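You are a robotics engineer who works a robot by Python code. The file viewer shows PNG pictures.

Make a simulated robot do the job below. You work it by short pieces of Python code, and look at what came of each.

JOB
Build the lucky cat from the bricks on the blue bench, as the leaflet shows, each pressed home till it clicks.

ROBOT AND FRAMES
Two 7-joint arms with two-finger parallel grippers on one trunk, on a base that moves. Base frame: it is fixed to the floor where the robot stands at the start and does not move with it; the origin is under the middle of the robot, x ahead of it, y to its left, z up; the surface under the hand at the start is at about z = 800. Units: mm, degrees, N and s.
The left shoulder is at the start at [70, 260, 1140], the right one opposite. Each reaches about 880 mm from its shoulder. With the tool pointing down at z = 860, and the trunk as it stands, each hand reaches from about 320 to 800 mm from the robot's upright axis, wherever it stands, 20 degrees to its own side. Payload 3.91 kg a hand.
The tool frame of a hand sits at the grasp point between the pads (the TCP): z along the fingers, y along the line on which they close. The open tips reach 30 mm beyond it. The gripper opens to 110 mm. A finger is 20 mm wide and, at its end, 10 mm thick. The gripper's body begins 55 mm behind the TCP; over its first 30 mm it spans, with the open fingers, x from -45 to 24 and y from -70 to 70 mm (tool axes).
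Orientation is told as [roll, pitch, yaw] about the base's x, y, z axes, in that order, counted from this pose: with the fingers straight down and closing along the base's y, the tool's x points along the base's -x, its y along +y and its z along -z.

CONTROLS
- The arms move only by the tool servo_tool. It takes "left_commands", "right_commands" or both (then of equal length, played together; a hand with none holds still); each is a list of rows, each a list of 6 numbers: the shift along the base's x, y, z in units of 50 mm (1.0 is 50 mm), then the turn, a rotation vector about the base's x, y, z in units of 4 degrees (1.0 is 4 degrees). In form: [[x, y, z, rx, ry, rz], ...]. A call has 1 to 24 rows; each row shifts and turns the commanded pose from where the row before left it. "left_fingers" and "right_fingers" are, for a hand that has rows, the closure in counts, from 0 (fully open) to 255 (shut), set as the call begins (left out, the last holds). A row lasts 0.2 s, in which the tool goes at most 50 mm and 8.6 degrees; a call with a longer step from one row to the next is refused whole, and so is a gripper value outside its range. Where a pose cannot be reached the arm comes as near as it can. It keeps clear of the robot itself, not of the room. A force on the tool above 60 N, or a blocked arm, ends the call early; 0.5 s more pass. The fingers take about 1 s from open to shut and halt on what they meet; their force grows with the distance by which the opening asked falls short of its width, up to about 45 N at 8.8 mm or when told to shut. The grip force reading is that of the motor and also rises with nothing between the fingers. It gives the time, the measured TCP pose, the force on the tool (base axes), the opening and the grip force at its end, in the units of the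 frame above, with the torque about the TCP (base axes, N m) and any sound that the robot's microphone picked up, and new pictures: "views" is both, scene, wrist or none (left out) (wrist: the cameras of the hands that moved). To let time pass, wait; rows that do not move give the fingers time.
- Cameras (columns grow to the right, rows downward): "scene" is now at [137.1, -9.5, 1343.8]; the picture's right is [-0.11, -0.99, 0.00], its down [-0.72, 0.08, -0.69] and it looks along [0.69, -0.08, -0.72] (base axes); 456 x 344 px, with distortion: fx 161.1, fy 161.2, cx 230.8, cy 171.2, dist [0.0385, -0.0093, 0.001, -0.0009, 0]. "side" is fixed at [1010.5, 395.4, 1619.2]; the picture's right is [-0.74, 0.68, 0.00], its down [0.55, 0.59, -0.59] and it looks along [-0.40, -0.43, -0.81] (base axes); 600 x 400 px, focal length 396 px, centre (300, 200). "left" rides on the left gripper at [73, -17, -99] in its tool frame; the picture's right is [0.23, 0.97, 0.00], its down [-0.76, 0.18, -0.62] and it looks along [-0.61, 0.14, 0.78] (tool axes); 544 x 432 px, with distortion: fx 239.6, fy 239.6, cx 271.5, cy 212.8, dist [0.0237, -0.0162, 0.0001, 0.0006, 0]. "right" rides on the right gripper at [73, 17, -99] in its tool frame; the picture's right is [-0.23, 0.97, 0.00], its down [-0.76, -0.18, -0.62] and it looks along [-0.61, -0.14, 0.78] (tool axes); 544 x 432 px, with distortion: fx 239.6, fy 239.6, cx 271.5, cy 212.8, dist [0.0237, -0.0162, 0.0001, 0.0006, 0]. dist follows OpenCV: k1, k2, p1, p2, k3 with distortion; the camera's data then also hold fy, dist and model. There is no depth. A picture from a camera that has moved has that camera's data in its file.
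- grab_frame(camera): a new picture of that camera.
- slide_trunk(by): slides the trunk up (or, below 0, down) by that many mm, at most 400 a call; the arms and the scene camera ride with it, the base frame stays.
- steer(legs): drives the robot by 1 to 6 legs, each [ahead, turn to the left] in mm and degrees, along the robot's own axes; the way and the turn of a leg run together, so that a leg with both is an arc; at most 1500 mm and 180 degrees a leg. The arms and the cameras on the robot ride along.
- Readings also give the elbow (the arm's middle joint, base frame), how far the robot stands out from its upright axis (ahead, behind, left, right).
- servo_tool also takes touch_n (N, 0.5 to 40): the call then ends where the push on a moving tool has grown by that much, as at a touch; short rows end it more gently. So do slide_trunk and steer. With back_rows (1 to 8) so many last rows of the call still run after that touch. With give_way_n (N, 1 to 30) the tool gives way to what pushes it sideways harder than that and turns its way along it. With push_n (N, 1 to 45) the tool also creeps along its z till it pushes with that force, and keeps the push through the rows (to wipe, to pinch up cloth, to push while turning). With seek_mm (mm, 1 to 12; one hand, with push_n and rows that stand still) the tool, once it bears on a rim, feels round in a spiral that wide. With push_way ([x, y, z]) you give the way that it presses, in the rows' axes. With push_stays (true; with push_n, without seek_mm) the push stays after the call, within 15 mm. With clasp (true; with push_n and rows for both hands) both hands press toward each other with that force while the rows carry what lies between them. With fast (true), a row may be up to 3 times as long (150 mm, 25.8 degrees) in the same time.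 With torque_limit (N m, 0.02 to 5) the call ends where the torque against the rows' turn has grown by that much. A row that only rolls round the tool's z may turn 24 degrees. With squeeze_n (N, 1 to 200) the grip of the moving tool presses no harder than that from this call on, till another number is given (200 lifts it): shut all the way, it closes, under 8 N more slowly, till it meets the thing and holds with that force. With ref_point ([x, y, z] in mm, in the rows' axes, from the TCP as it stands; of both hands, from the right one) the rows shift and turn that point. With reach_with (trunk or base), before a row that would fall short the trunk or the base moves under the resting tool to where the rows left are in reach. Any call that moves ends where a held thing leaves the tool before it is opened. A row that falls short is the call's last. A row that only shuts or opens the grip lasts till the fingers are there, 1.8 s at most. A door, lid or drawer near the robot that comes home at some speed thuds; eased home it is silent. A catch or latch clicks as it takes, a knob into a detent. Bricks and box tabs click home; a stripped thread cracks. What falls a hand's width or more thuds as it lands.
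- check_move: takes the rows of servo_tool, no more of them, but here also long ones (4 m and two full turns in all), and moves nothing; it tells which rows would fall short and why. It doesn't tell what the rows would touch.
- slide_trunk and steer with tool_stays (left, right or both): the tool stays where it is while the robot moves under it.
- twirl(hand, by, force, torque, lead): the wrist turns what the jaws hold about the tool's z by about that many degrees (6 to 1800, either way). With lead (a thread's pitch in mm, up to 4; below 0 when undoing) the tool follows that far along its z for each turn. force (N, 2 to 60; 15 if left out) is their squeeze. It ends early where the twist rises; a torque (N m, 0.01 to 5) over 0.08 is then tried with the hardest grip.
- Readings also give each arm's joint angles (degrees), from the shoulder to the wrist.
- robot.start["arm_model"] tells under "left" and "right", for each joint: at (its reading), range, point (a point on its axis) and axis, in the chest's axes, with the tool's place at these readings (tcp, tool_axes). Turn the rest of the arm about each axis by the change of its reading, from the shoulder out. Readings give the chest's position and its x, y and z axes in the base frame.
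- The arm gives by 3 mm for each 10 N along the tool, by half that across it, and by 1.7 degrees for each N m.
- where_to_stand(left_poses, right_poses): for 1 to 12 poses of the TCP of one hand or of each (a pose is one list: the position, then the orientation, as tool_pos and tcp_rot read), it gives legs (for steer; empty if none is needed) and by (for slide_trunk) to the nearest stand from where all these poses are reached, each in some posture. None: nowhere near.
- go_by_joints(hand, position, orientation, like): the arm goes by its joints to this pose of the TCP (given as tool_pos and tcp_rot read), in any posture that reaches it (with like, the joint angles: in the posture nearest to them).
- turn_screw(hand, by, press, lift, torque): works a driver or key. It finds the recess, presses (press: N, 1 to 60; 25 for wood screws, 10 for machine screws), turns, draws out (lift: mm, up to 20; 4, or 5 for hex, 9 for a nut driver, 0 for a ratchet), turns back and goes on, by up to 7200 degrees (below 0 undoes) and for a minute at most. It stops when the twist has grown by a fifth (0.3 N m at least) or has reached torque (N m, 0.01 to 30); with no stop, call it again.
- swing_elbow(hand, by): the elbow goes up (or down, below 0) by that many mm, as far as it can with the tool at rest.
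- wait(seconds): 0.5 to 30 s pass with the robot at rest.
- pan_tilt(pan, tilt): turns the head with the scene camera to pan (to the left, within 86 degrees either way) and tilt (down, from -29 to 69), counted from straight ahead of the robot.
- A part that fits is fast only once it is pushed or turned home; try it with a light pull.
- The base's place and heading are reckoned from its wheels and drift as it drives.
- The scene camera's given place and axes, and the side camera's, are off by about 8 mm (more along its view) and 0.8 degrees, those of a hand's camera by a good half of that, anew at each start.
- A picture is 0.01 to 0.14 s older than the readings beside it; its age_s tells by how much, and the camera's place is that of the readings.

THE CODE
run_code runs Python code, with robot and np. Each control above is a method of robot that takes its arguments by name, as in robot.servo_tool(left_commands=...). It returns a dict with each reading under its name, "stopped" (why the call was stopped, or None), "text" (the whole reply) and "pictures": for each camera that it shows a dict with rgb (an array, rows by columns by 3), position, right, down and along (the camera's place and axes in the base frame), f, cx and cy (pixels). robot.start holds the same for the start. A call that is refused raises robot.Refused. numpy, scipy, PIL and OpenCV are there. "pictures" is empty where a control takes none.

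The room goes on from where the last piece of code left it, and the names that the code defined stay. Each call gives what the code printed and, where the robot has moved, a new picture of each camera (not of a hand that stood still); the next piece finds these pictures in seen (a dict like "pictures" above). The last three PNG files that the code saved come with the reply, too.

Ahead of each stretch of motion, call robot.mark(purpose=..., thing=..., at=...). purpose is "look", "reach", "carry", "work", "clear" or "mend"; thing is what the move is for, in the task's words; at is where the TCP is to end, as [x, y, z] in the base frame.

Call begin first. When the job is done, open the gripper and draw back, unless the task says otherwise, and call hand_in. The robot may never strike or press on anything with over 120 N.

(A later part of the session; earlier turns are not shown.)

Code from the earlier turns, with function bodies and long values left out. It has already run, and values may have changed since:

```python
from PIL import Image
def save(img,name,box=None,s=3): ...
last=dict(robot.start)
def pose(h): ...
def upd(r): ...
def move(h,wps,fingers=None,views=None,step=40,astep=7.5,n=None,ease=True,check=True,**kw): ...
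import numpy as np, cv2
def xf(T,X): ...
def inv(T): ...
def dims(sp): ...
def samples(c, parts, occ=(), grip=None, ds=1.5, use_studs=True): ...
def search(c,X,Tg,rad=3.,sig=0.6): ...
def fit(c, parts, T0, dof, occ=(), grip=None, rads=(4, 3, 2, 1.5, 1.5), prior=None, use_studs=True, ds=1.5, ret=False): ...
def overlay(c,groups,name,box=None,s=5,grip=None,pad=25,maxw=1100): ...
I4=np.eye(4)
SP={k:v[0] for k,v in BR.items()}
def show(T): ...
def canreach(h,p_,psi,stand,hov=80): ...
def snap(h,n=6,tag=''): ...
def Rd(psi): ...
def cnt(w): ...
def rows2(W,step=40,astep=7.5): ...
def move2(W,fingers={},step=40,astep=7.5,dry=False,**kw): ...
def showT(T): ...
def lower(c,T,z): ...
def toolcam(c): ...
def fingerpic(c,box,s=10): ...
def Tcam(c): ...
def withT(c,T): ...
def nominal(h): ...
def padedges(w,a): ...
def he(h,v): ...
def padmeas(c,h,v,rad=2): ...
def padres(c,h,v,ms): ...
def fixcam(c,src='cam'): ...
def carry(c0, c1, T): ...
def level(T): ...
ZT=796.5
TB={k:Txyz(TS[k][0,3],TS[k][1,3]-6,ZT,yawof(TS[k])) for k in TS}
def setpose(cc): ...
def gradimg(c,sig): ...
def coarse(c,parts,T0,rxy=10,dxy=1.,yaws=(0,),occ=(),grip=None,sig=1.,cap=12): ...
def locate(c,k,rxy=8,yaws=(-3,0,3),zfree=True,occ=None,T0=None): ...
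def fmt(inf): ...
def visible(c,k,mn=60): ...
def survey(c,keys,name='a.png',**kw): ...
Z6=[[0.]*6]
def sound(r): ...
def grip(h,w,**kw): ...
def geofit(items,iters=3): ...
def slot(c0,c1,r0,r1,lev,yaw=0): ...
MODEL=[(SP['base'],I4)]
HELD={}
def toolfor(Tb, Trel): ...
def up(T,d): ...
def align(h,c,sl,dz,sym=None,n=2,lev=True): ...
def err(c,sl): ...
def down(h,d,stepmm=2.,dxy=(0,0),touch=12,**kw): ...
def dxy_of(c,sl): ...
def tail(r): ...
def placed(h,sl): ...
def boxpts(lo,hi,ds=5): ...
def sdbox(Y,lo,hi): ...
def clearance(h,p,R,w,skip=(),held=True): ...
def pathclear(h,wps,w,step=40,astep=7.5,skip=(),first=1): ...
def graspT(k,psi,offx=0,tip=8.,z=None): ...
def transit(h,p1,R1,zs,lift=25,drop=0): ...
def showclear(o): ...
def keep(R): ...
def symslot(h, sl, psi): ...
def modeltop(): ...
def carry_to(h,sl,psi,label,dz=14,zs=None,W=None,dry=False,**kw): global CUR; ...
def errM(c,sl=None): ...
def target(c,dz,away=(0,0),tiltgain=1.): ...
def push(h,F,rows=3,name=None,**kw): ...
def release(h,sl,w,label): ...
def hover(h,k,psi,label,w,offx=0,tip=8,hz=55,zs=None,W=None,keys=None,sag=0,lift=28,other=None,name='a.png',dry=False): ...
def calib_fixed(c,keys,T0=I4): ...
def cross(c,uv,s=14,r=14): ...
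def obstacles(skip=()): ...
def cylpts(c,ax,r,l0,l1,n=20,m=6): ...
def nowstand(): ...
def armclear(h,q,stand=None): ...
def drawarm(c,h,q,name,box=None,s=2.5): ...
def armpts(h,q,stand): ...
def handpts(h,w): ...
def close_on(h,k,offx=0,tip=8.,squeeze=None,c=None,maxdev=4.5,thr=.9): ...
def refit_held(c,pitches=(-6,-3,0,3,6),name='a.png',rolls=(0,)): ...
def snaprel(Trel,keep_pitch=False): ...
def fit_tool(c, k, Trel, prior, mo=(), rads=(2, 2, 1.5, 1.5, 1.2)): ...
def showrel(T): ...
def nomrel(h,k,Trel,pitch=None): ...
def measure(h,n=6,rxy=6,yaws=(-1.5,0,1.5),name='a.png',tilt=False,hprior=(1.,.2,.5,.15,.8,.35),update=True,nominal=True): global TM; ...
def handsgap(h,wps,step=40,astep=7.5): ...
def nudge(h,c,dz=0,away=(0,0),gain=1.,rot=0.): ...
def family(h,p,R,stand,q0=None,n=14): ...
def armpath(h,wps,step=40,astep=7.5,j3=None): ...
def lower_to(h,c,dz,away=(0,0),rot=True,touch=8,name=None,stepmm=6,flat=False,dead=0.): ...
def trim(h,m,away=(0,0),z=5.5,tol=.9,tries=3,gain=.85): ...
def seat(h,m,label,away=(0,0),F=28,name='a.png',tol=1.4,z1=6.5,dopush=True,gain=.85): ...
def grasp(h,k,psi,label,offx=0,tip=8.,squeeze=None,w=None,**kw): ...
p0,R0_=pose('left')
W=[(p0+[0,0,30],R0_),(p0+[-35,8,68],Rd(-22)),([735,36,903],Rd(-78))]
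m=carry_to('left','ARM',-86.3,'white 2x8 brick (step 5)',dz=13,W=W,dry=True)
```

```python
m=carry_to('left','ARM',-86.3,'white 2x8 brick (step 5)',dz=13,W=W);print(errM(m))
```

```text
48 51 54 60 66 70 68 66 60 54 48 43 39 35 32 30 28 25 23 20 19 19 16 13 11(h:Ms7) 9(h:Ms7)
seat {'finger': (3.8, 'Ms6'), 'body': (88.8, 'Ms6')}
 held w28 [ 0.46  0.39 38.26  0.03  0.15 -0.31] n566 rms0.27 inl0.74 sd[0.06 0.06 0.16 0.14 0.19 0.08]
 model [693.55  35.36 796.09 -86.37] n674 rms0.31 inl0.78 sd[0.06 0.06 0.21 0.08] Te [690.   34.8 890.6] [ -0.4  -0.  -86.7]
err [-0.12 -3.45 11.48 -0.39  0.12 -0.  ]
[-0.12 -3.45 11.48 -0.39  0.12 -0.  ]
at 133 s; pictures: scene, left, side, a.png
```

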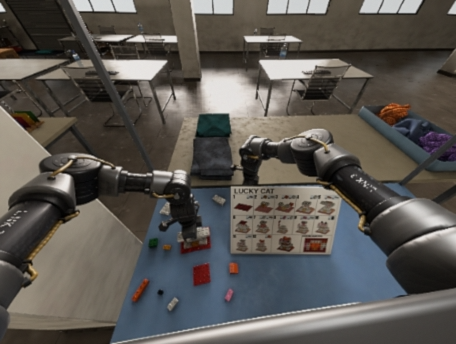

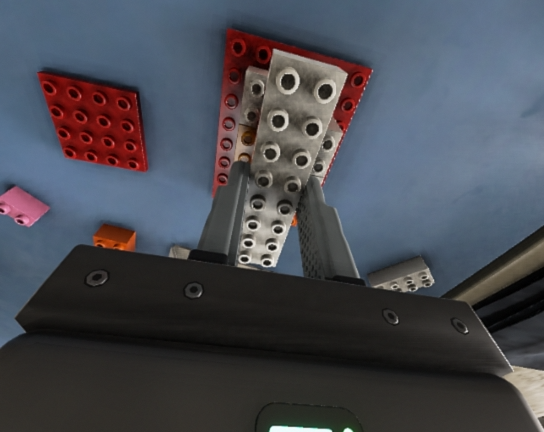

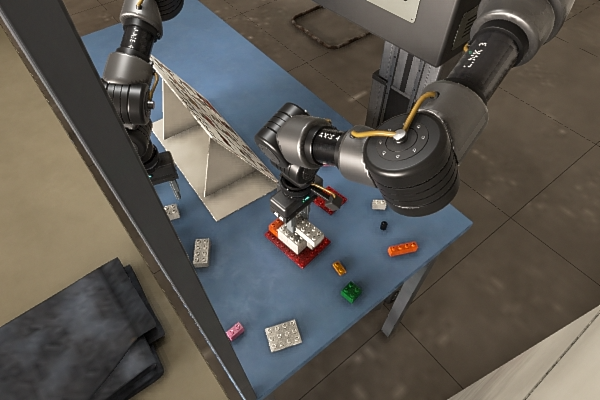

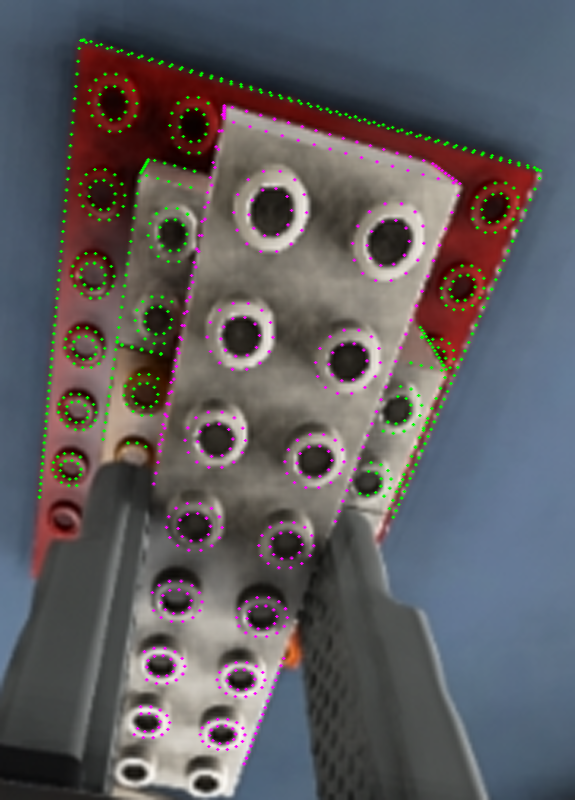

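```python
m=seat('left',m,'white 2x8 brick (step 5)',F=32,name=None,gain=.75)
```

```text
lower: stopped None F [-0.2, -0.3, 0.6] None
 held w28 [ 0.41  0.45 38.35  0.06  0.05 -0.26] n565 rms0.27 inl0.73 sd[0.06 0.06 0.16 0.14 0.19 0.08]
 model [693.38  35.45 795.71 -86.23] n665 rms0.34 inl0.73 sd[0.05 0.06 0.22 0.08] Te [692.6  34.6 885.9] [  0.2  -0.1 -86.8]
err [ 0.44 -0.23  7.05  0.09 -0.01 -0.29]
lower: stopped None F [-1.0, -0.4, 3.2] None
 held w28 [ 0.4   0.46 38.38  0.06  0.03 -0.25] n557 rms0.27 inl0.72 sd[0.06 0.06 0.16 0.14 0.19 0.08]
 model [693.93  34.87 795.75 -86.29] n666 rms0.34 inl0.73 sd[0.05 0.06 0.2  0.08] Te [693.4  34.5 882.8] [  0.2  -0.1 -86.7]
err [ 0.04  0.03  3.85  0.1  -0.07 -0.11]
push: heard click stopped None F [-0.7, 4.1, 22.9] M [0.07, 0.15, 0.02] heard: click
 held w28 [ 0.4   0.48 38.36  0.06  0.04 -0.19] n542 rms0.26 inl0.72 sd[0.06 0.06 0.16 0.14 0.19 0.08]
 model [694.29  35.19 797.34 -86.23] n672 rms0.34 inl0.71 sd[0.05 0.06 0.2  0.08] Te [693.7  34.7 880.7] [  0.2  -0.  -86.6]
err [ 0.03  0.05  0.18  0.15  0.03 -0.2 ]
at 135 s; pictures: scene, left, side
```

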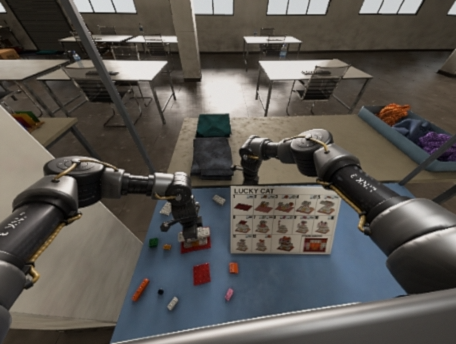

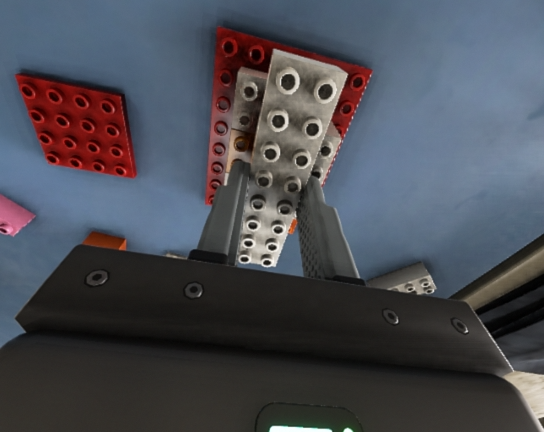

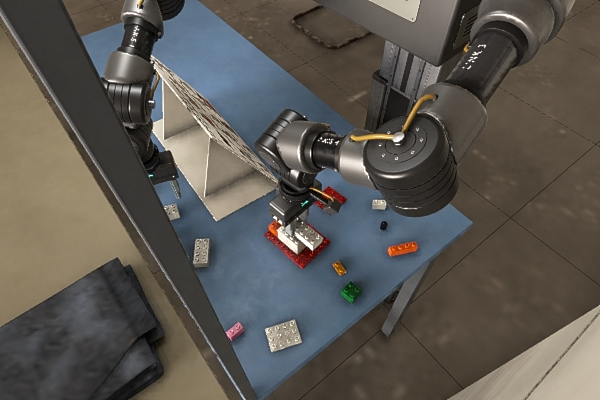

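```python
release('left','ARM',46,'white 2x8 brick (step 5)')
c=hover('left','o14',-119,'orange 1x4 brick (step 5)',78,offx=-5,lift=38,zs=925,sag=9,hz=50,keys=['k1','w12','y12'],name=None)
c=grasp('left','o14',-119,'orange 1x4 brick (step 5)',offx=-5)
m=carry_to('left','O4',-176.3,'orange 1x4 brick (step 5)',dz=30,dry=True)
```

```text
released w 46.2 F [-0.6, 1.0, -0.3] None
18 25 26 32 29 29 29 30 35 48 63 76 76 76 64 52 44 36
at grasp {'finger': (55.8, 'k1'), 'body': (73.8, 'k1')}
hover off [ 1.5  0.9 -2. ] elbow [581.1, 443.9, 1239.3]
o14 [534.91 222.51 796.39 -29.5 ] d [-0.91 -0.79  0.59 -0.28] n250 rms0.23 inl0.77 sd[0.11 0.27 0.52 0.28]
k1 [517.98 148.94 793.74   0.  ] d [-2.82 -2.88 -1.21  0.  ] n91 rms0.42 inl0.78 sd[0.4  1.29 1.37]
y12 [676.37 155.06 795.94  78.18] d [-1.05 -1.5  -0.56 -6.92] n132 rms0.31 inl0.85 sd[0.8  0.97 1.19 0.86]
 open [ -5.69   0.97  38.96 179.84  -0.07  90.07] n243 rms0.27 inl0.80 sd[0.09 0.21 0.32 0.26] F [0.1, -0.4, 0.3] ztab 795.8
 shut [ -5.39   0.65  39.04 179.84  -0.07  89.82] n198 rms0.32 inl0.71 sd[0.18 0.42 0.63 0.28] w 62.3 44.3 ztab 796.8
53 53 55 62 69 77 76 76 76 63 48 36 27 21 16 14 14 14 14 14 10(h:Ms8) 7(h:Ms8)
seat {'finger': (3.3, 'M8'), 'body': (70.4, 'Ms8')}
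11 every row is in reach
at 142 s; pictures: scene, left, side
```

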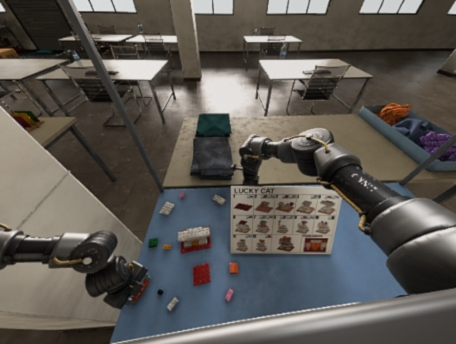

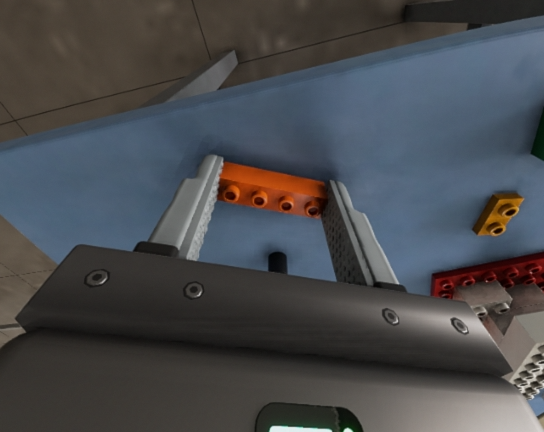

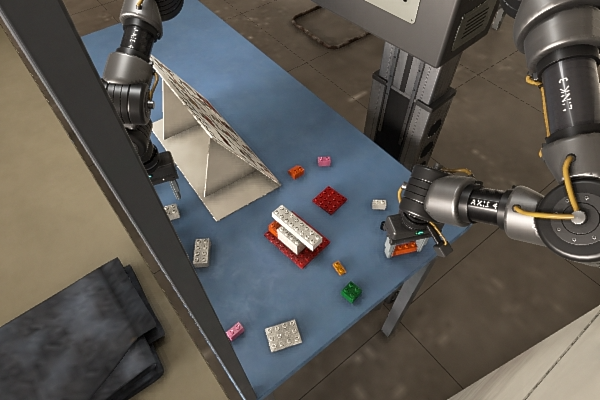

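```python
print(last['left_elbow'])
m=carry_to('left','O4',-176.3,'orange 1x4 brick (step 5)',dz=30,zs=925);print(errM(m))
```

```text
[570.7, 441.6, 1206.6]
53 53 55 64 72 83 81 81 81 67 53 41 33 26 21 20 20 20 20 20 13 7(h:Ms8)
seat {'finger': (3.3, 'M8'), 'body': (70.4, 'Ms8')}
 held o14 [-5.38  0.51 39.28 -0.    1.08 -0.27] n237 rms0.30 inl0.78 sd[0.27 0.15 0.39 0.15 0.43 0.21]
 model [693.87  34.44 795.88 -86.36] n948 rms0.32 inl0.67 sd[0.07 0.09 0.19 0.08] Te [725.9  36.1 908.5] [  -0.1   -0.2 -176.2]
err [ 0.78  2.6  28.52  0.91  0.12  0.47]
[ 0.78  2.6  28.52  0.91  0.12  0.46]
at 144 s; pictures: scene, left, side, a.png
```

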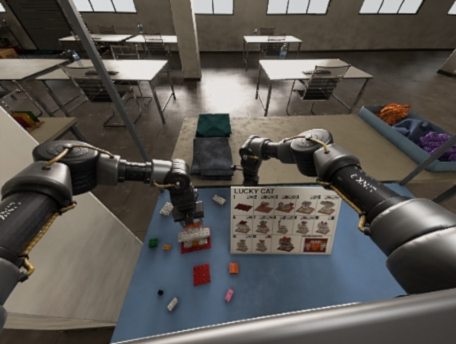

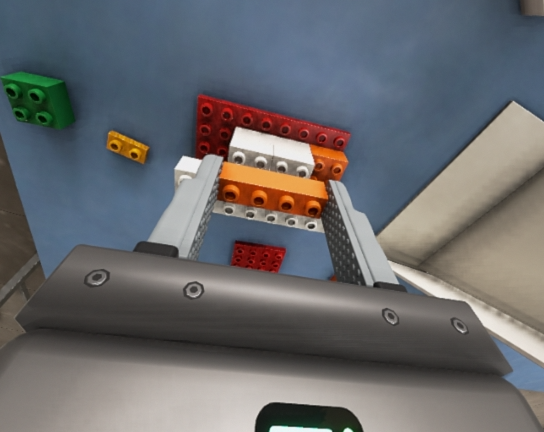

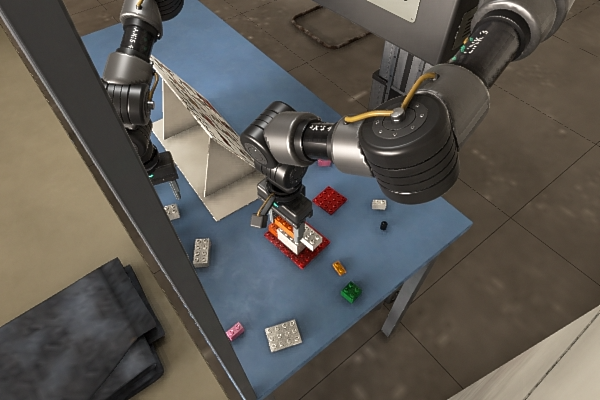

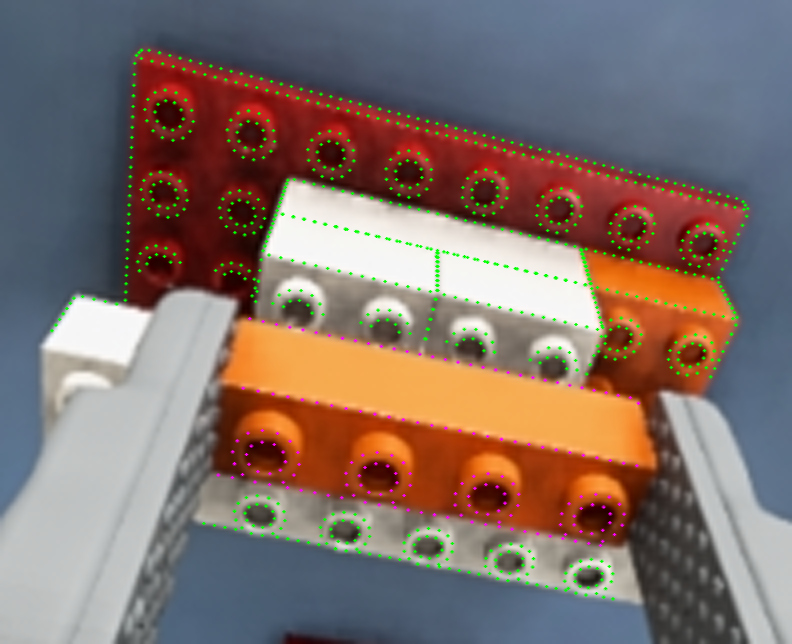

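```python
measure.__defaults__=(6,6,(-1.5,0,1.5),'a.png',False,(1.,.2,.5,.12,.15,.3),True,True)
m=measure('left',rxy=1,name=None);print(errM(m))
m=seat('left',m,'orange 1x4 brick (step 5)',away=(0,1.3),F=24,name=None,gain=.7)
```

```text
held o14 [-5.69  0.52 39.31  0.    0.08 -0.27] n236 rms0.39 inl0.73 sd[0.27 0.14 0.4  0.12 0.15 0.2 ]
 model [693.87  34.43 795.89 -86.35] n951 rms0.32 inl0.67 sd[0.07 0.09 0.19 0.08] Te [725.9  36.1 908.5] [  -0.1   -0.2 -176.2]
[ 0.79  2.28 28.48 -0.08  0.12  0.46]
lower: stopped None F [-0.4, -0.3, -0.3] None
 held o14 [-5.73  0.5  39.29  0.    0.08 -0.27] n242 rms0.33 inl0.79 sd[0.27 0.14 0.39 0.12 0.14 0.19]
 model [693.18  34.43 796.12 -86.29] n915 rms0.33 inl0.71 sd[0.07 0.09 0.15 0.08] Te [723.6  38.1 886.2] [  -0.2   -0.2 -176.5]
err [-1.35  0.73  6.06 -0.16  0.19  0.04]
lower: stopped None F [0.6, 0.1, 2.8] None
 held o14 [-5.86  0.52 39.43  0.    0.06 -0.28] n239 rms0.29 inl0.80 sd[0.26 0.15 0.39 0.12 0.14 0.19]
 model [692.44  34.45 796.15 -86.34] n872 rms0.30 inl0.73 sd[0.06 0.09 0.15 0.08] Te [722.2  36.2 883.3] [   0.    -0.2 -176.6]
err [ 0.71 -0.25  2.94 -0.16 -0.01  0.02]
push: heard None stopped None F [-0.8, 1.3, 24.1] M [0.03, 0.24, 0.02] 
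 held o14 [-5.97  0.5  39.6   0.    0.06 -0.27] n238 rms0.28 inl0.80 sd[0.26 0.15 0.39 0.12 0.14 0.19]
 model [694.49  34.96 796.52 -86.25] n874 rms0.30 inl0.71 sd[0.06 0.09 0.15 0.08] Te [724.2  36.6 883.6] [  -0.    -0.2 -176.6]
err [ 0.74 -0.42  2.68 -0.16  0.04 -0.06]
at 147 s; pictures: scene, left, side
```

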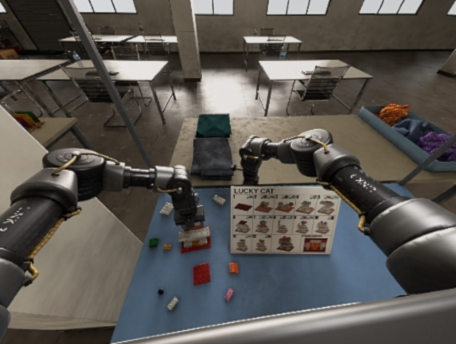

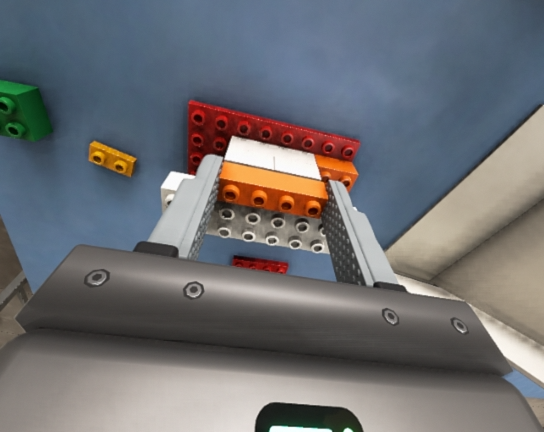

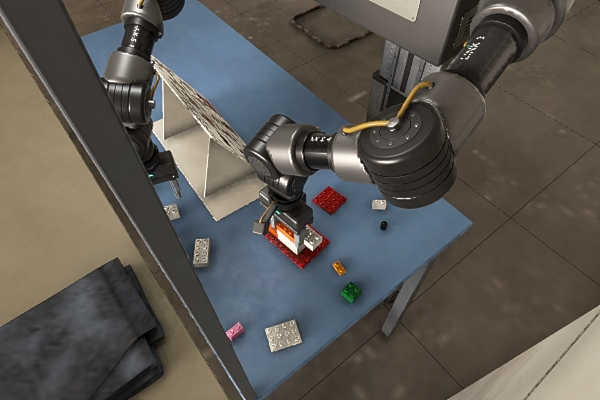

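```python
def ease(h,c,F=5,extra=.8,rows=3):
    e=errM(c);d=-e[:2].copy();d[np.abs(d)<.3]=0
    d=d+extra*d/max(np.linalg.norm(d),1e-6);dw=c['TM'][:2,:2]@d
    rw=[[float(dw[0]/50/rows),float(dw[1]/50/rows),0,0,0,0]]*rows
    r=upd(robot.servo_tool(**{h+'_commands':rw},push_n=F));print('ease',d.round(2),'F',last[h+'_ft_force'],r.get('heard'),r['stopped'])
    c=measure(h,rxy=2,yaws=(0,),name=None,update=False);print('err',errM(c));return c
m['Tb'][:2,3]+=m['TM'][:2,:2]@np.array([0,.42])
m=ease('left',m)
```

```text
ease [-1.54  0.  ] F [0.2, -2.0, 5.4] None None
 held o14 [-5.96  0.5  39.58  0.    0.06 -0.28] n238 rms0.28 inl0.80 sd[0.26 0.15 0.39 0.12 0.14 0.19]
 model [694.51  35.08 796.61 -86.22] n871 rms0.30 inl0.74 sd[0.06 0.09 0.15 0.08] Te [724.1  36.8 883.7] [  -0.    -0.1 -176.6]
err [ 0.69 -0.41  2.69 -0.08  0.03 -0.07]
at 148 s; pictures: scene, side
```

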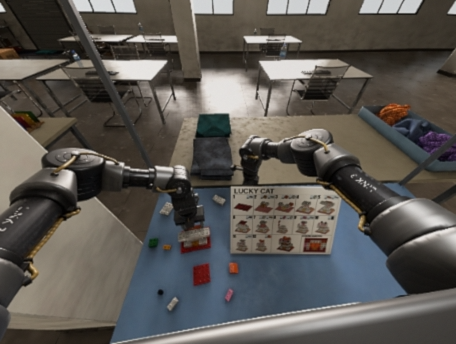

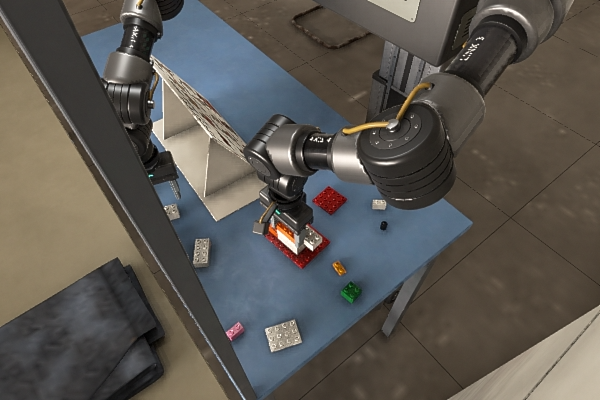

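```python
a=overlay(m,[[(sp,m['TM']@t) for sp,t in MODEL],[(SP['o14'],m['Tb'])]],None,grip=m['grip'],s=7,box=(180,95,370,255),maxw=1400)
Image.fromarray(a).save('a.png');save(m,'b.png',(180,95,370,255),7)
T6,inf=fit(m,MODEL,m['TM'],range(6),[(SP['o14'],m['Tb'])],m['grip'],rads=(1.5,1.5));print(showT(T6),fmt(inf),showT(inv(T6@CUR)@m['Tb']))
```

```text
[694.5   35.05 796.65  -0.04  -0.06 -86.2 ] n869 rms0.30 inl0.74 sd[0.09 0.1  0.25 0.24 0.12 0.1 ] [ 0.71 -0.44  2.67 -0.04  0.08 -0.1 ]
at 148 s; pictures: a.png, b.png
```

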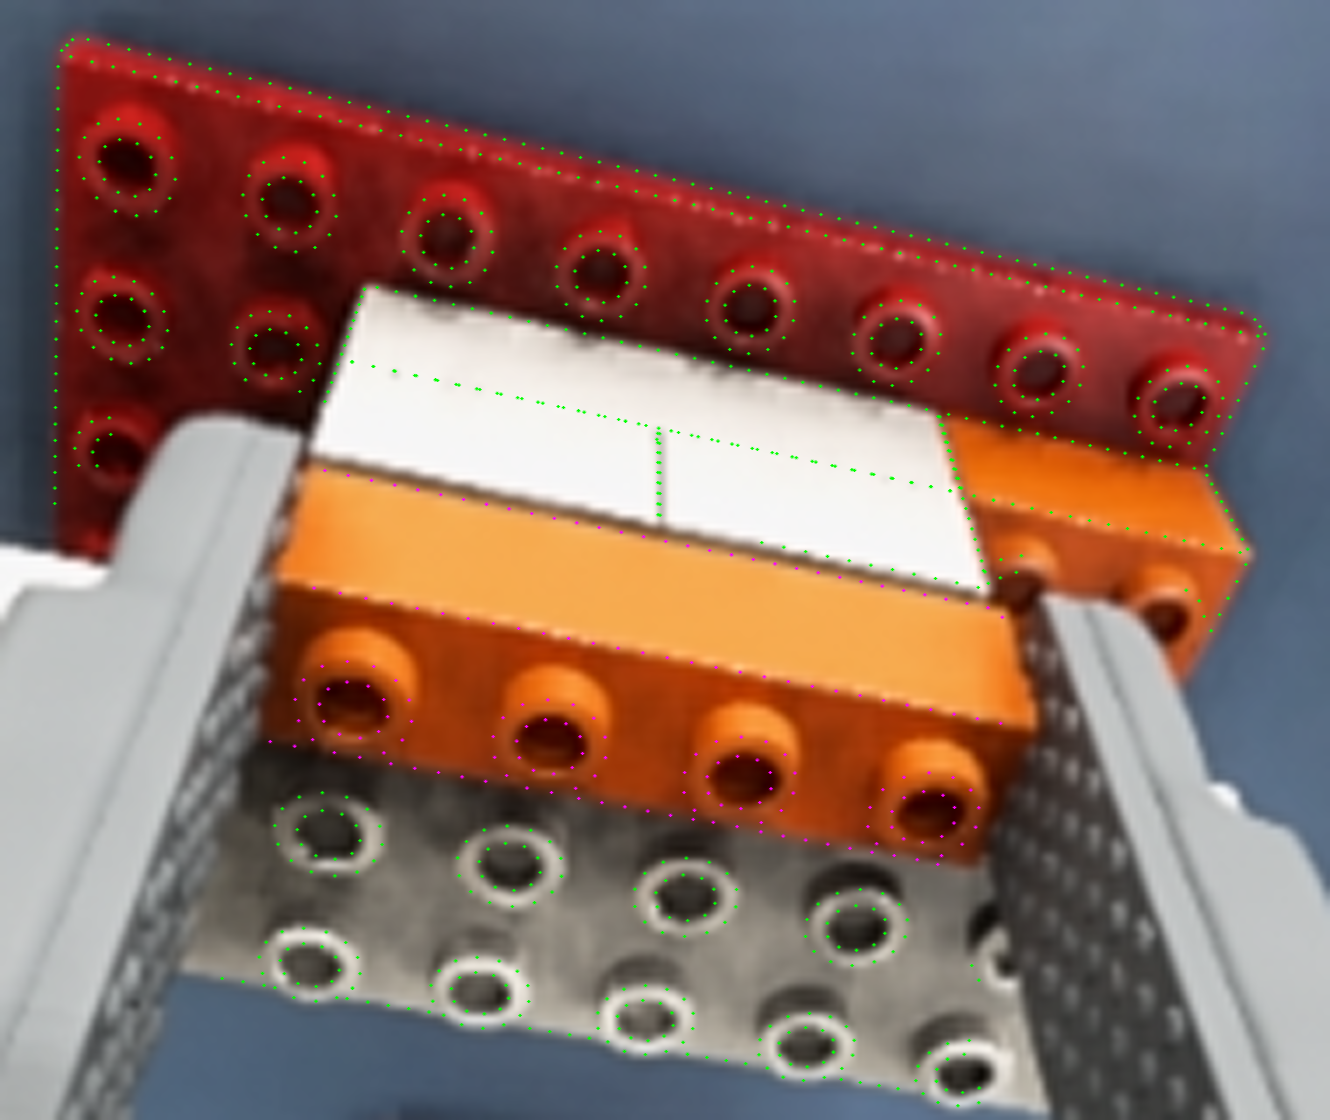

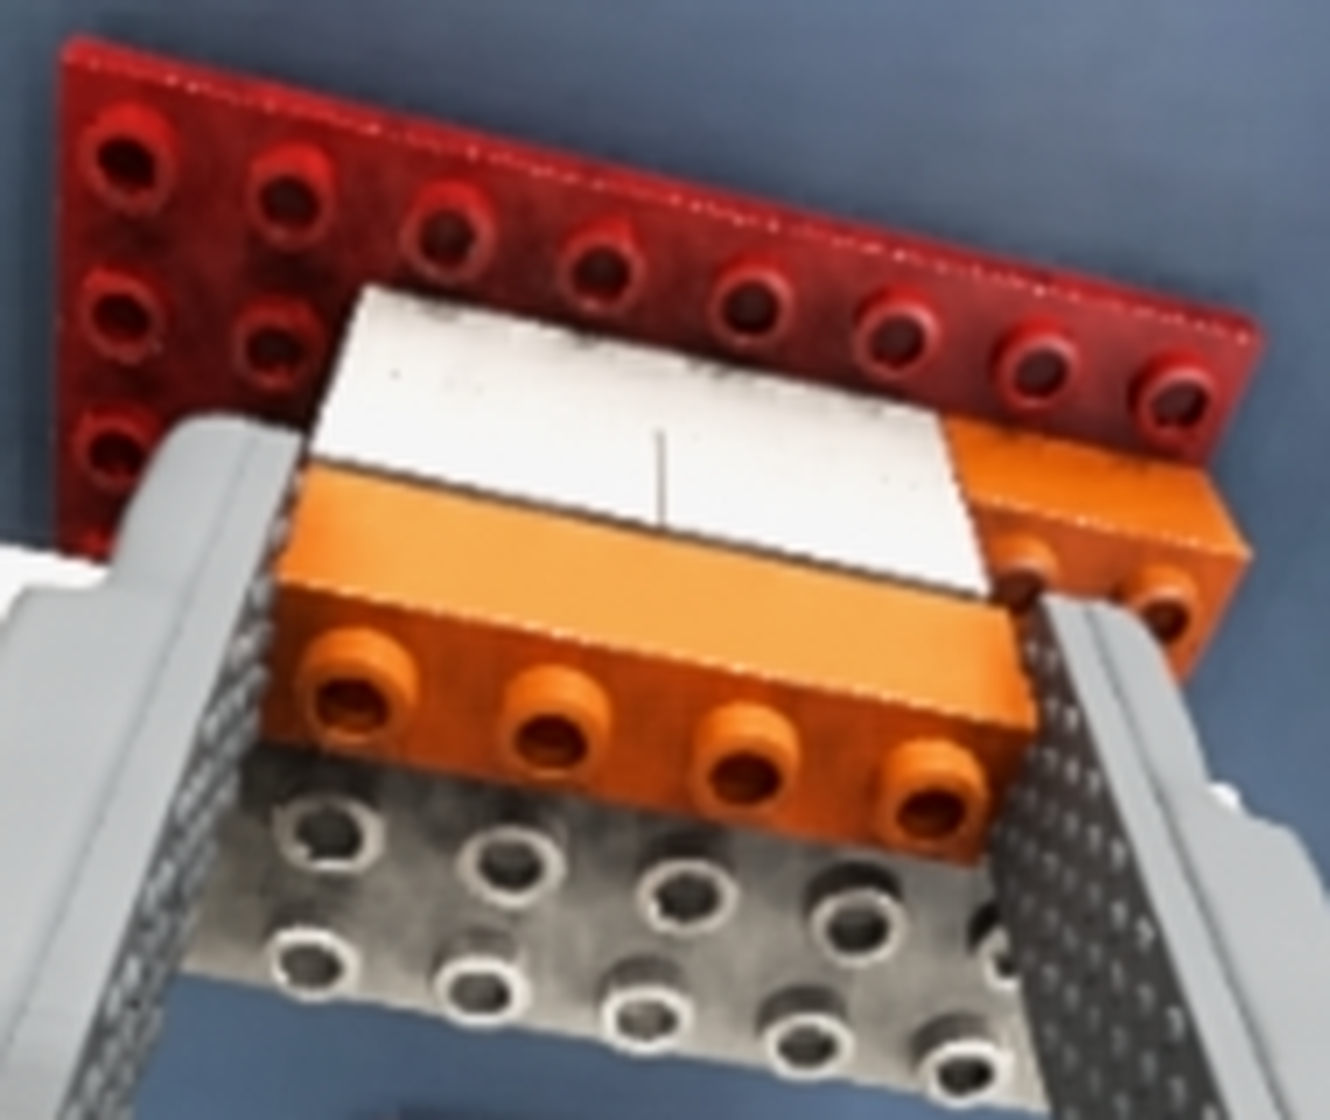

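```python
def slide(h,c,d,F=2,rows=3):
    dw=c['TM'][:2,:2]@np.array(d,float);rw=[[float(dw[0]/50/rows),float(dw[1]/50/rows),0,0,0,0]]*rows
    r=upd(robot.servo_tool(**{h+'_commands':rw},push_n=F));print('slide',d,'F',last[h+'_ft_force'],r.get('heard'),r['stopped'])
    c=measure(h,rxy=2,yaws=(0,),name=None,update=False);print('err',errM(c));return c
m=slide('left',m,(-.2,-1.0))
```

```text
slide (-0.2, -1.0) F [-0.4, -0.3, 1.0] None None
 held o14 [-5.85  0.5  39.51  0.    0.08 -0.28] n240 rms0.30 inl0.85 sd[0.26 0.14 0.39 0.12 0.14 0.19]
 model [693.08  34.66 795.88 -86.22] n911 rms0.32 inl0.74 sd[0.06 0.09 0.15 0.08] Te [722.1  36.9 882.3] [   0.    -0.3 -176.6]
err [ 0.17 -0.93  2.16 -0.17  0.   -0.1 ]
at 149 s; pictures: scene, side
```

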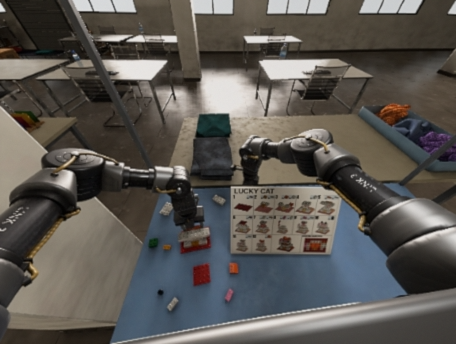

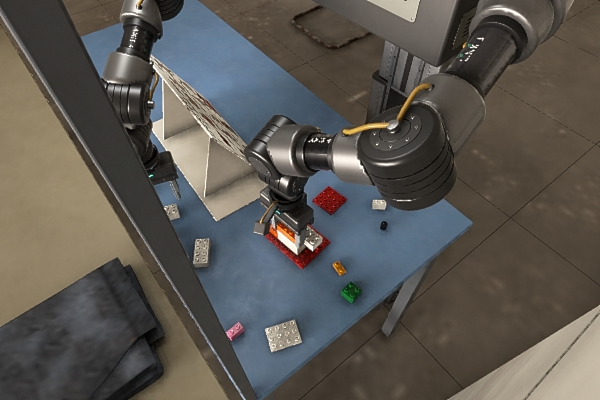

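```python
m=push('left',24)
```

```text
push: heard click stopped None F [-1.4, 3.9, 19.9] M [0.02, 0.11, -0.01] heard: click
 held o14 [-5.99  0.49 39.36  0.   -0.   -0.27] n134 rms0.22 inl0.75 sd[0.29 0.15 0.43 0.12 0.15 0.21]
 model [694.2   36.13 795.42 -86.16] n858 rms0.31 inl0.72 sd[0.06 0.09 0.15 0.08] Te [723.1  38.2 878.5] [  -0.1   -0.1 -176.6]
err [ 0.24 -1.16 -1.11 -0.15  0.09 -0.2 ]
at 150 s; pictures: scene, left, side
```

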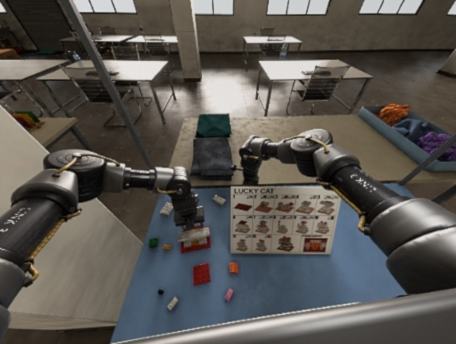

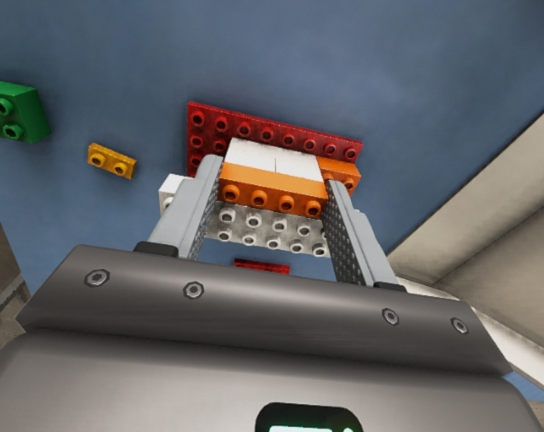

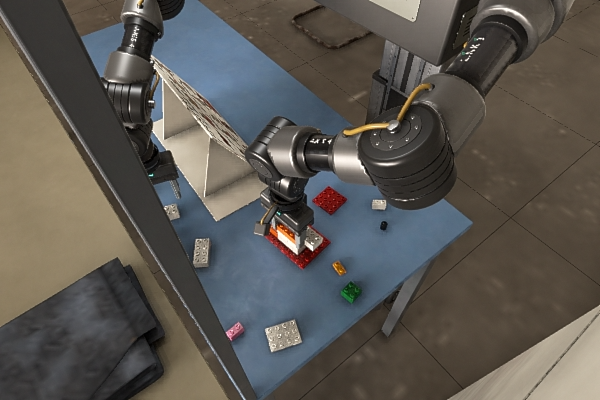

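```python
ZT=796.4
def close_on(h,k,offx=0,tip=8.,squeeze=None,c=None,maxdev=4.5,thr=.9,zthr=None):
    if c is None: c=fixcam(snap(h,n=6,tag='at '+k))
    setpose(c);T,inf=locate(c,k,rxy=4,yaws=(0,));rel=inv(c['Te'])@T
    # blend the depth seen with the bench height, along the line of sight
    sv=max(inf['sd'][2],.15)*1.5;wv=1/sv**2/(1/sv**2+1/.6**2);zb=wv*T[2,3]+(1-wv)*ZT
    T2=lower(c,T,zb);rel=inv(c['Te'])@T2
    print(' open',showrel(rel),fmt(inf),'F',last[h+'_ft_force'],'ztab',round(T[2,3],1))
    dev=rel[:3,3]-[offx,0,30+tip]
    if not(inf['inl']>.45 and np.abs(dev).max()<maxdev):
        overlay(c,[[(SP[k],T)]],'a.png',grip=c['grip'],s=5);raise RuntimeError('not as expected')
    kw={} if squeeze is None else dict(squeeze_n=squeeze);moved=False
    if max(abs(dev[0]),abs(dev[1])/3)>thr or abs(dev[2])>(zthr or thr):
        d=c['Te'][:3,:3]@dev;rows=[[float(x) for x in d/50]+[0,0,0]]+Z6*3;moved=True
        r=upd(robot.servo_tool(**{h+'_commands':rows,h+'_fingers':255},**kw));rel[:3,3]-=dev
        if last[h+'_gripper_force']<.8*min(squeeze or 45,45): r=grip(h,0,**kw)
    else: r=grip(h,0,**kw)
    c=fixcam(snap(h,n=6,tag='grip '+k));setpose(c)
    T,s_=coarse(c,[(SP[k],I4)],c['Te']@nomrel(h,k,rel),2,.5,(0,),(),c['grip'])
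    Tb,inf=fit_tool(c,k,nomrel(h,k,inv(c['Te'])@T),[2,.2,.8 if moved else .15,.12,.15,.3]);HELD[h]=(k,inv(c['Te'])@Tb)
    print(' shut',showrel(HELD[h][1]),fmt(inf),'w',last[h+'_gripper_width'],last[h+'_gripper_force'],'ztab',round(Tb[2,3],1),'moved',moved)
    return c
def grasp(h,k,psi,label,offx=0,tip=8.,squeeze=None,w=None,**kw):
    p_,R_t,psi=graspT(k,psi,offx,tip,z=np.clip(TB[k][2,3],ZT-.7,ZT+.7))
    robot.mark(purpose='reach',thing=label,at=[float(x) for x in p_])
    p0,_=pose(h);hz=dims(SP[k])[2]+4.3-tip+8;fg=None if w is None else cnt(w)
    if tip<4:
        r=move(h,[(p_+[0,0,hz],R_t),(p_+[0,0,6],R_t)],step=18,fingers=fg)
        c=fixcam(snap(h,n=4));setpose(c);T,inf=locate(c,k,rxy=4,yaws=(0,));print(' near',show(T),fmt(inf))
        if inf['inl']>.5: TB[k]=T
        p_,R_t,psi=graspT(k,psi,offx,tip,z=TB[k][2,3])
        r=move(h,[(p_,R_t)],n=2,ease=False,touch_n=5)
    else:
        W=([(p_+[0,0,hz],R_t)] if p0[2]>p_[2]+hz+5 else [])+[(p_,R_t)]
        r=move(h,W,step=18,fingers=fg)
    return close_on(h,k,offx,tip,squeeze,**kw)
measure.__defaults__=(6,6,(-1.5,0,1.5),'a.png',False,(1.,.2,.1,.12,.15,.3),True,True)
release('left','O4',78,'orange 1x4 brick (step 5)')
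c=hover('left','r44',-86,'red 4x4 plate (step 6)',78,tip=1.3,lift=38,zs=925,sag=7,hz=50,keys=['p1','s1','w12'],name=None)
c=grasp('left','r44',-86,'red 4x4 plate (step 6)',tip=1.3)
m=carry_to('left','COL',-86.2,'red 4x4 plate (step 6)',dz=12,dry=True)
```

```text
released w 78.2 F [0.0, -0.1, -0.4] None
2(f:M8) 8(f:Ms8) 19 31 31 31 31 31 31 31 31 31 31 31 31 32 33 34 37 40 43 47 52 57 62 67 66 59 50 42
at grasp {'finger': (38.0, 'M0'), 'body': (56.2, 'M8')}
hover off [-1.4  0.5  0.7] elbow [690.4, 182.3, 1224.3]
r44 [558.5    6.39 796.68   4.36] d [ 0.17 -0.45  1.01 -0.13] n538 rms0.26 inl0.79 sd[0.07 0.13 0.3  0.15]
 near [557.25   6.96 796.21   4.34] n551 rms0.30 inl0.72 sd[0.06 0.13 0.21 0.14]
 open [ 0.41  0.21 33.1  -0.21 -0.03  0.32] n554 rms0.31 inl0.72 sd[0.06 0.12 0.21 0.13] F [0.7, 0.5, 3.6] ztab 796.4
 shut [-0.53  0.41 32.65 -0.01  0.07 -0.08] n573 rms0.29 inl0.68 sd[0.13 0.06 0.21 0.11 0.13 0.13] w 62.6 44.8 ztab 796.6 moved True
47 50 54 63 65 62 47 32 20 14 14 14 11(h:Ms8) 8(h:Ms9)
seat {'finger': (2.6, 'M9'), 'body': (83.3, 'Ms8')}
7 every row is in reach
at 158 s; pictures: scene, left, side
```

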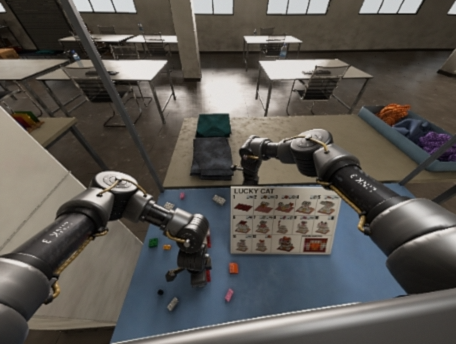

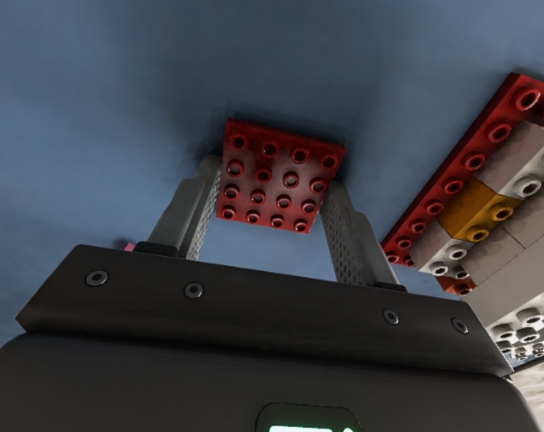

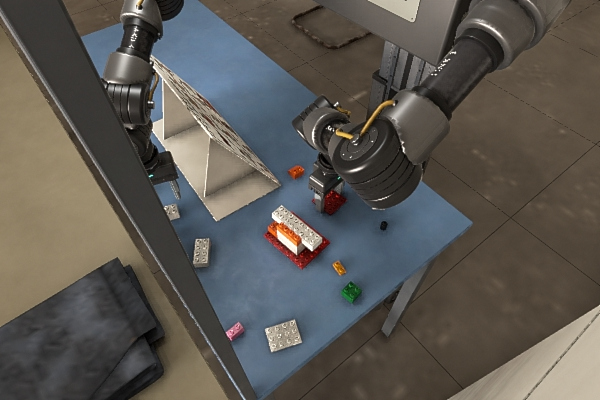

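```python
TIP=32.8
def handpts(h,w):
    s=1 if h=='right' else -1;out={}
    out['finger']=np.concatenate([boxpts([-10,min(sy*w/2,sy*(w/2+th)),z0],[10,max(sy*w/2,sy*(w/2+th)),z1],2.5) for sy in(-1,1) for th,z0,z1 in((10,8,TIP),(17,-55,8))])
    out['body']=np.r_[boxpts([-45,-70,-123],[24,70,-52],12),boxpts([55,17*s-25,-130],[100,17*s+25,-83],10),cylpts(np.zeros(3),np.array([0,0,1.]),46,-225,-125,m=10)]
    return out
p0,R0_=pose('left')
m=carry_to('left','COL',-86.2,'red 4x4 plate (step 6)',dz=13,W=[(p0+[0,0,30],R0_),([590,12,905],R0_),([670,31,911],R0_)]);print(errM(m))
```

```text
47 49 50 55 48 37 22 12 12 13 11(f:Ms9) 9(h:Ms9)
seat {'finger': (-0.2, 'M9'), 'body': (80.3, 'Ms8')}
 held r44 [-0.66  0.37 32.72  0.02  0.08 -0.07] n569 rms0.29 inl0.73 sd[0.07 0.06 0.09 0.11 0.13 0.12]
 model [694.91  35.38 797.57 -86.23] n843 rms0.33 inl0.74 sd[0.05 0.06 0.19 0.06] Te [691.9  39.3 902.7] [ -0.2  -0.1 -86.4]
err [-2.43  3.38  8.43  0.01  0.18 -0.12]
[-3.38 -2.43  8.43 -0.18  0.01 -0.12]
at 160 s; pictures: scene, left, side, a.png
```

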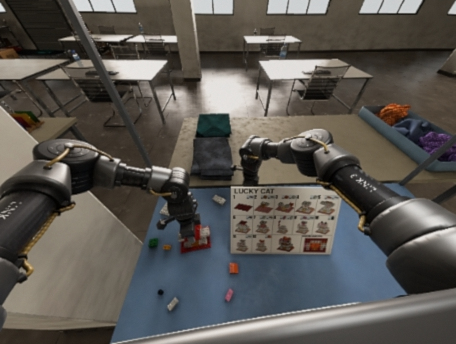

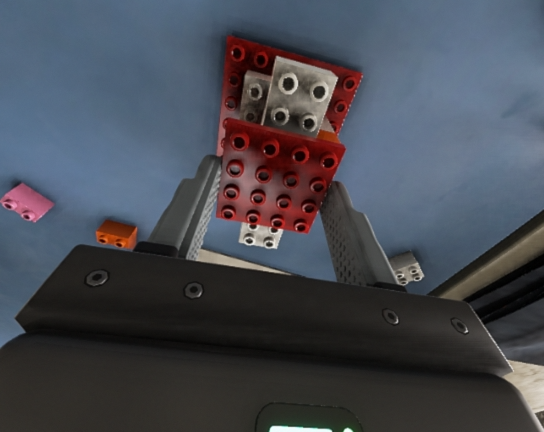

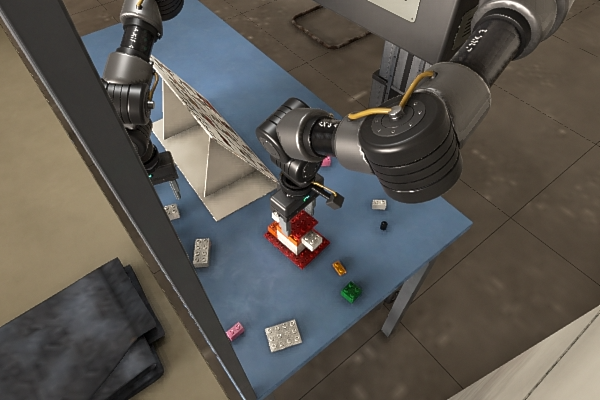

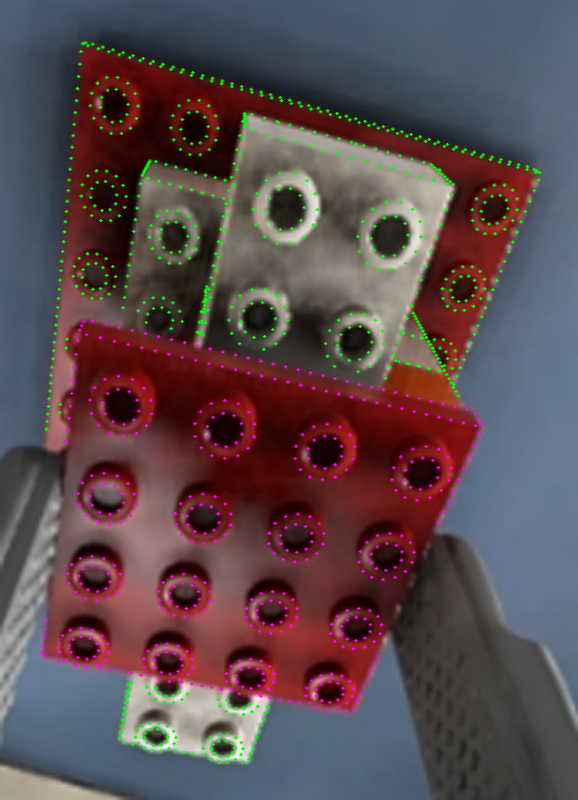

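```python
def rayfix(c,zt):
    e=errM(c);Ti=inv(c['TM']);v=xf(Ti,xf(c['Tb'],[0,0,dims(SP[HELD[c['hand']][0]])[2]]))-xf(Ti,c['position']);return (e[:3]+v/v[2]*(zt-e[2])).round(2)
def trim(h,m,away=(0,0),z=6.2,tol=.9,tries=3,gain=.85):
    for i in range(tries):
        e=errM(m);d=e[:2]-np.array(away)
        if np.abs(d).max()<tol: break
        m=lower_to(h,m,min(z,e[2]),away=np.array(away)+(1-gain)*d,rot=False)
    return m
def seat(h,m,label,away=(0,0),F=28,name=None,tol=.65,z1=7,dopush=True,gain=.75,zt=2.3):
    robot.mark(purpose='work',thing=label+': press home',at=[float(x) for x in toolfor(m['TM']@CUR,m['rel'])[0]])
    e=errM(m);away=np.array(away,float)
    if e[2]>z1+3:
        aw=away+(1-gain)*(e[:2]-away)*np.where(away*(e[:2]-away)<0,0,1)
        m=lower_to(h,m,z1,away=aw,flat=bool(np.any(away)) and e[2]>z1+8)
    e=errM(m)
    if e[2]>z1+4: print('HALT before touch');return m
    m=trim(h,m,away*.2,tol=1.5,gain=gain)
    m=lower_to(h,m,zt,away=away*.05+(1-gain)*errM(m)[:2]*(away==0),stepmm=2.2,rot=False,dead=.35)
    e=errM(m);print('if seated in the lead-in',rayfix(m,3.4),' if on the tops',rayfix(m,4.3))
    if np.abs(e[:2]).max()<tol and e[2]<4.6 and dopush: m=push(h,F,name=name)
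    else: print('HALT before push')
    return m
m=seat('left',m,'red 4x4 plate (step 6)',F=36)
```

```text
lower: stopped None F [0.1, -0.4, 0.1] None
 held r44 [-0.69  0.41 32.79  0.02  0.06 -0.03] n567 rms0.28 inl0.71 sd[0.07 0.06 0.09 0.11 0.13 0.12]
 model [695.05  35.49 797.35 -86.21] n868 rms0.34 inl0.70 sd[0.05 0.05 0.19 0.06] Te [694.1  36.9 900.2] [ -0.3   0.1 -86.4]
err [-0.88 -0.65  6.1  -0.3   0.19 -0.15]
lower: stopped None F [-1.3, -0.3, 2.2] None
 held r44 [-0.71  0.41 32.85  0.02  0.04 -0.04] n564 rms0.28 inl0.70 sd[0.07 0.06 0.09 0.11 0.13 0.12]
 model [695.62  33.19 797.28 -86.17] n888 rms0.33 inl0.76 sd[0.05 0.05 0.18 0.06] Te [695.4  33.6 897. ] [ -0.1   0.  -86.3]
err [ 0.25  0.11  2.91 -0.17  0.05 -0.12]
if seated in the lead-in [-0.05  0.04  3.4 ]  if on the tops [-0.61 -0.1   4.3 ]
push: heard None stopped None F [-2.6, 3.3, 27.5] M [0.07, -0.1, 0.03] 
 held r44 [-0.82  0.4  32.87  0.   -0.03  0.  ] n505 rms0.26 inl0.72 sd[0.08 0.06 0.09 0.11 0.13 0.12]
 model [696.41  34.06 797.45 -86.19] n900 rms0.33 inl0.75 sd[0.04 0.05 0.16 0.05] Te [695.9  34.4 893.6] [  0.4   0.1 -86.4]
err [ 0.4   0.13 -0.69  0.4   0.04 -0.17]
at 162 s; pictures: scene, left, side
```

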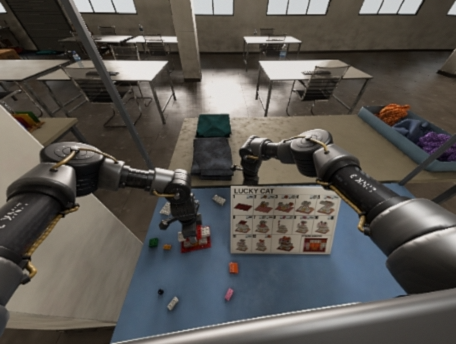

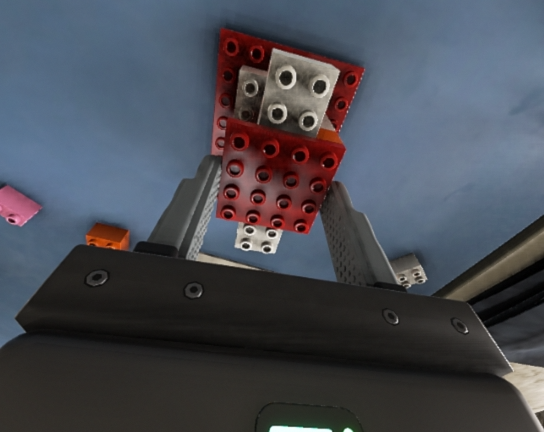

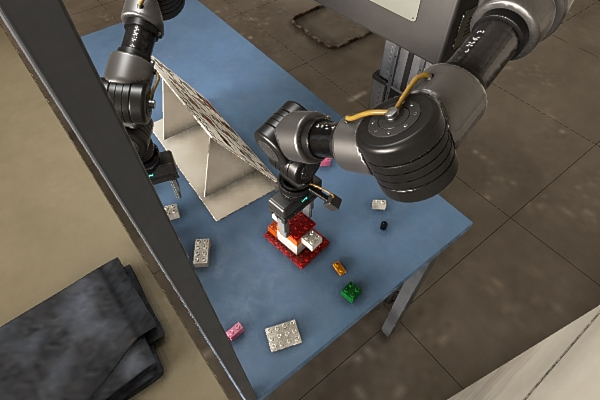

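```python
m=push('left',40,rows=5,name='a.png')
```

```text
push: heard None stopped None F [-2.8, 5.5, 42.4] M [0.18, -0.08, 0.0] 
 held r44 [-0.93  0.41 32.85 -0.   -0.06 -0.03] n509 rms0.25 inl0.73 sd[0.08 0.06 0.09 0.11 0.13 0.12]
 model [696.48  34.01 797.38 -86.18] n905 rms0.33 inl0.75 sd[0.04 0.05 0.16 0.05] Te [695.9  34.3 893.2] [  0.5   0.1 -86.4]
err [ 0.55  0.11 -0.98  0.46  0.02 -0.15]
at 163 s; pictures: scene, side, a.png
```

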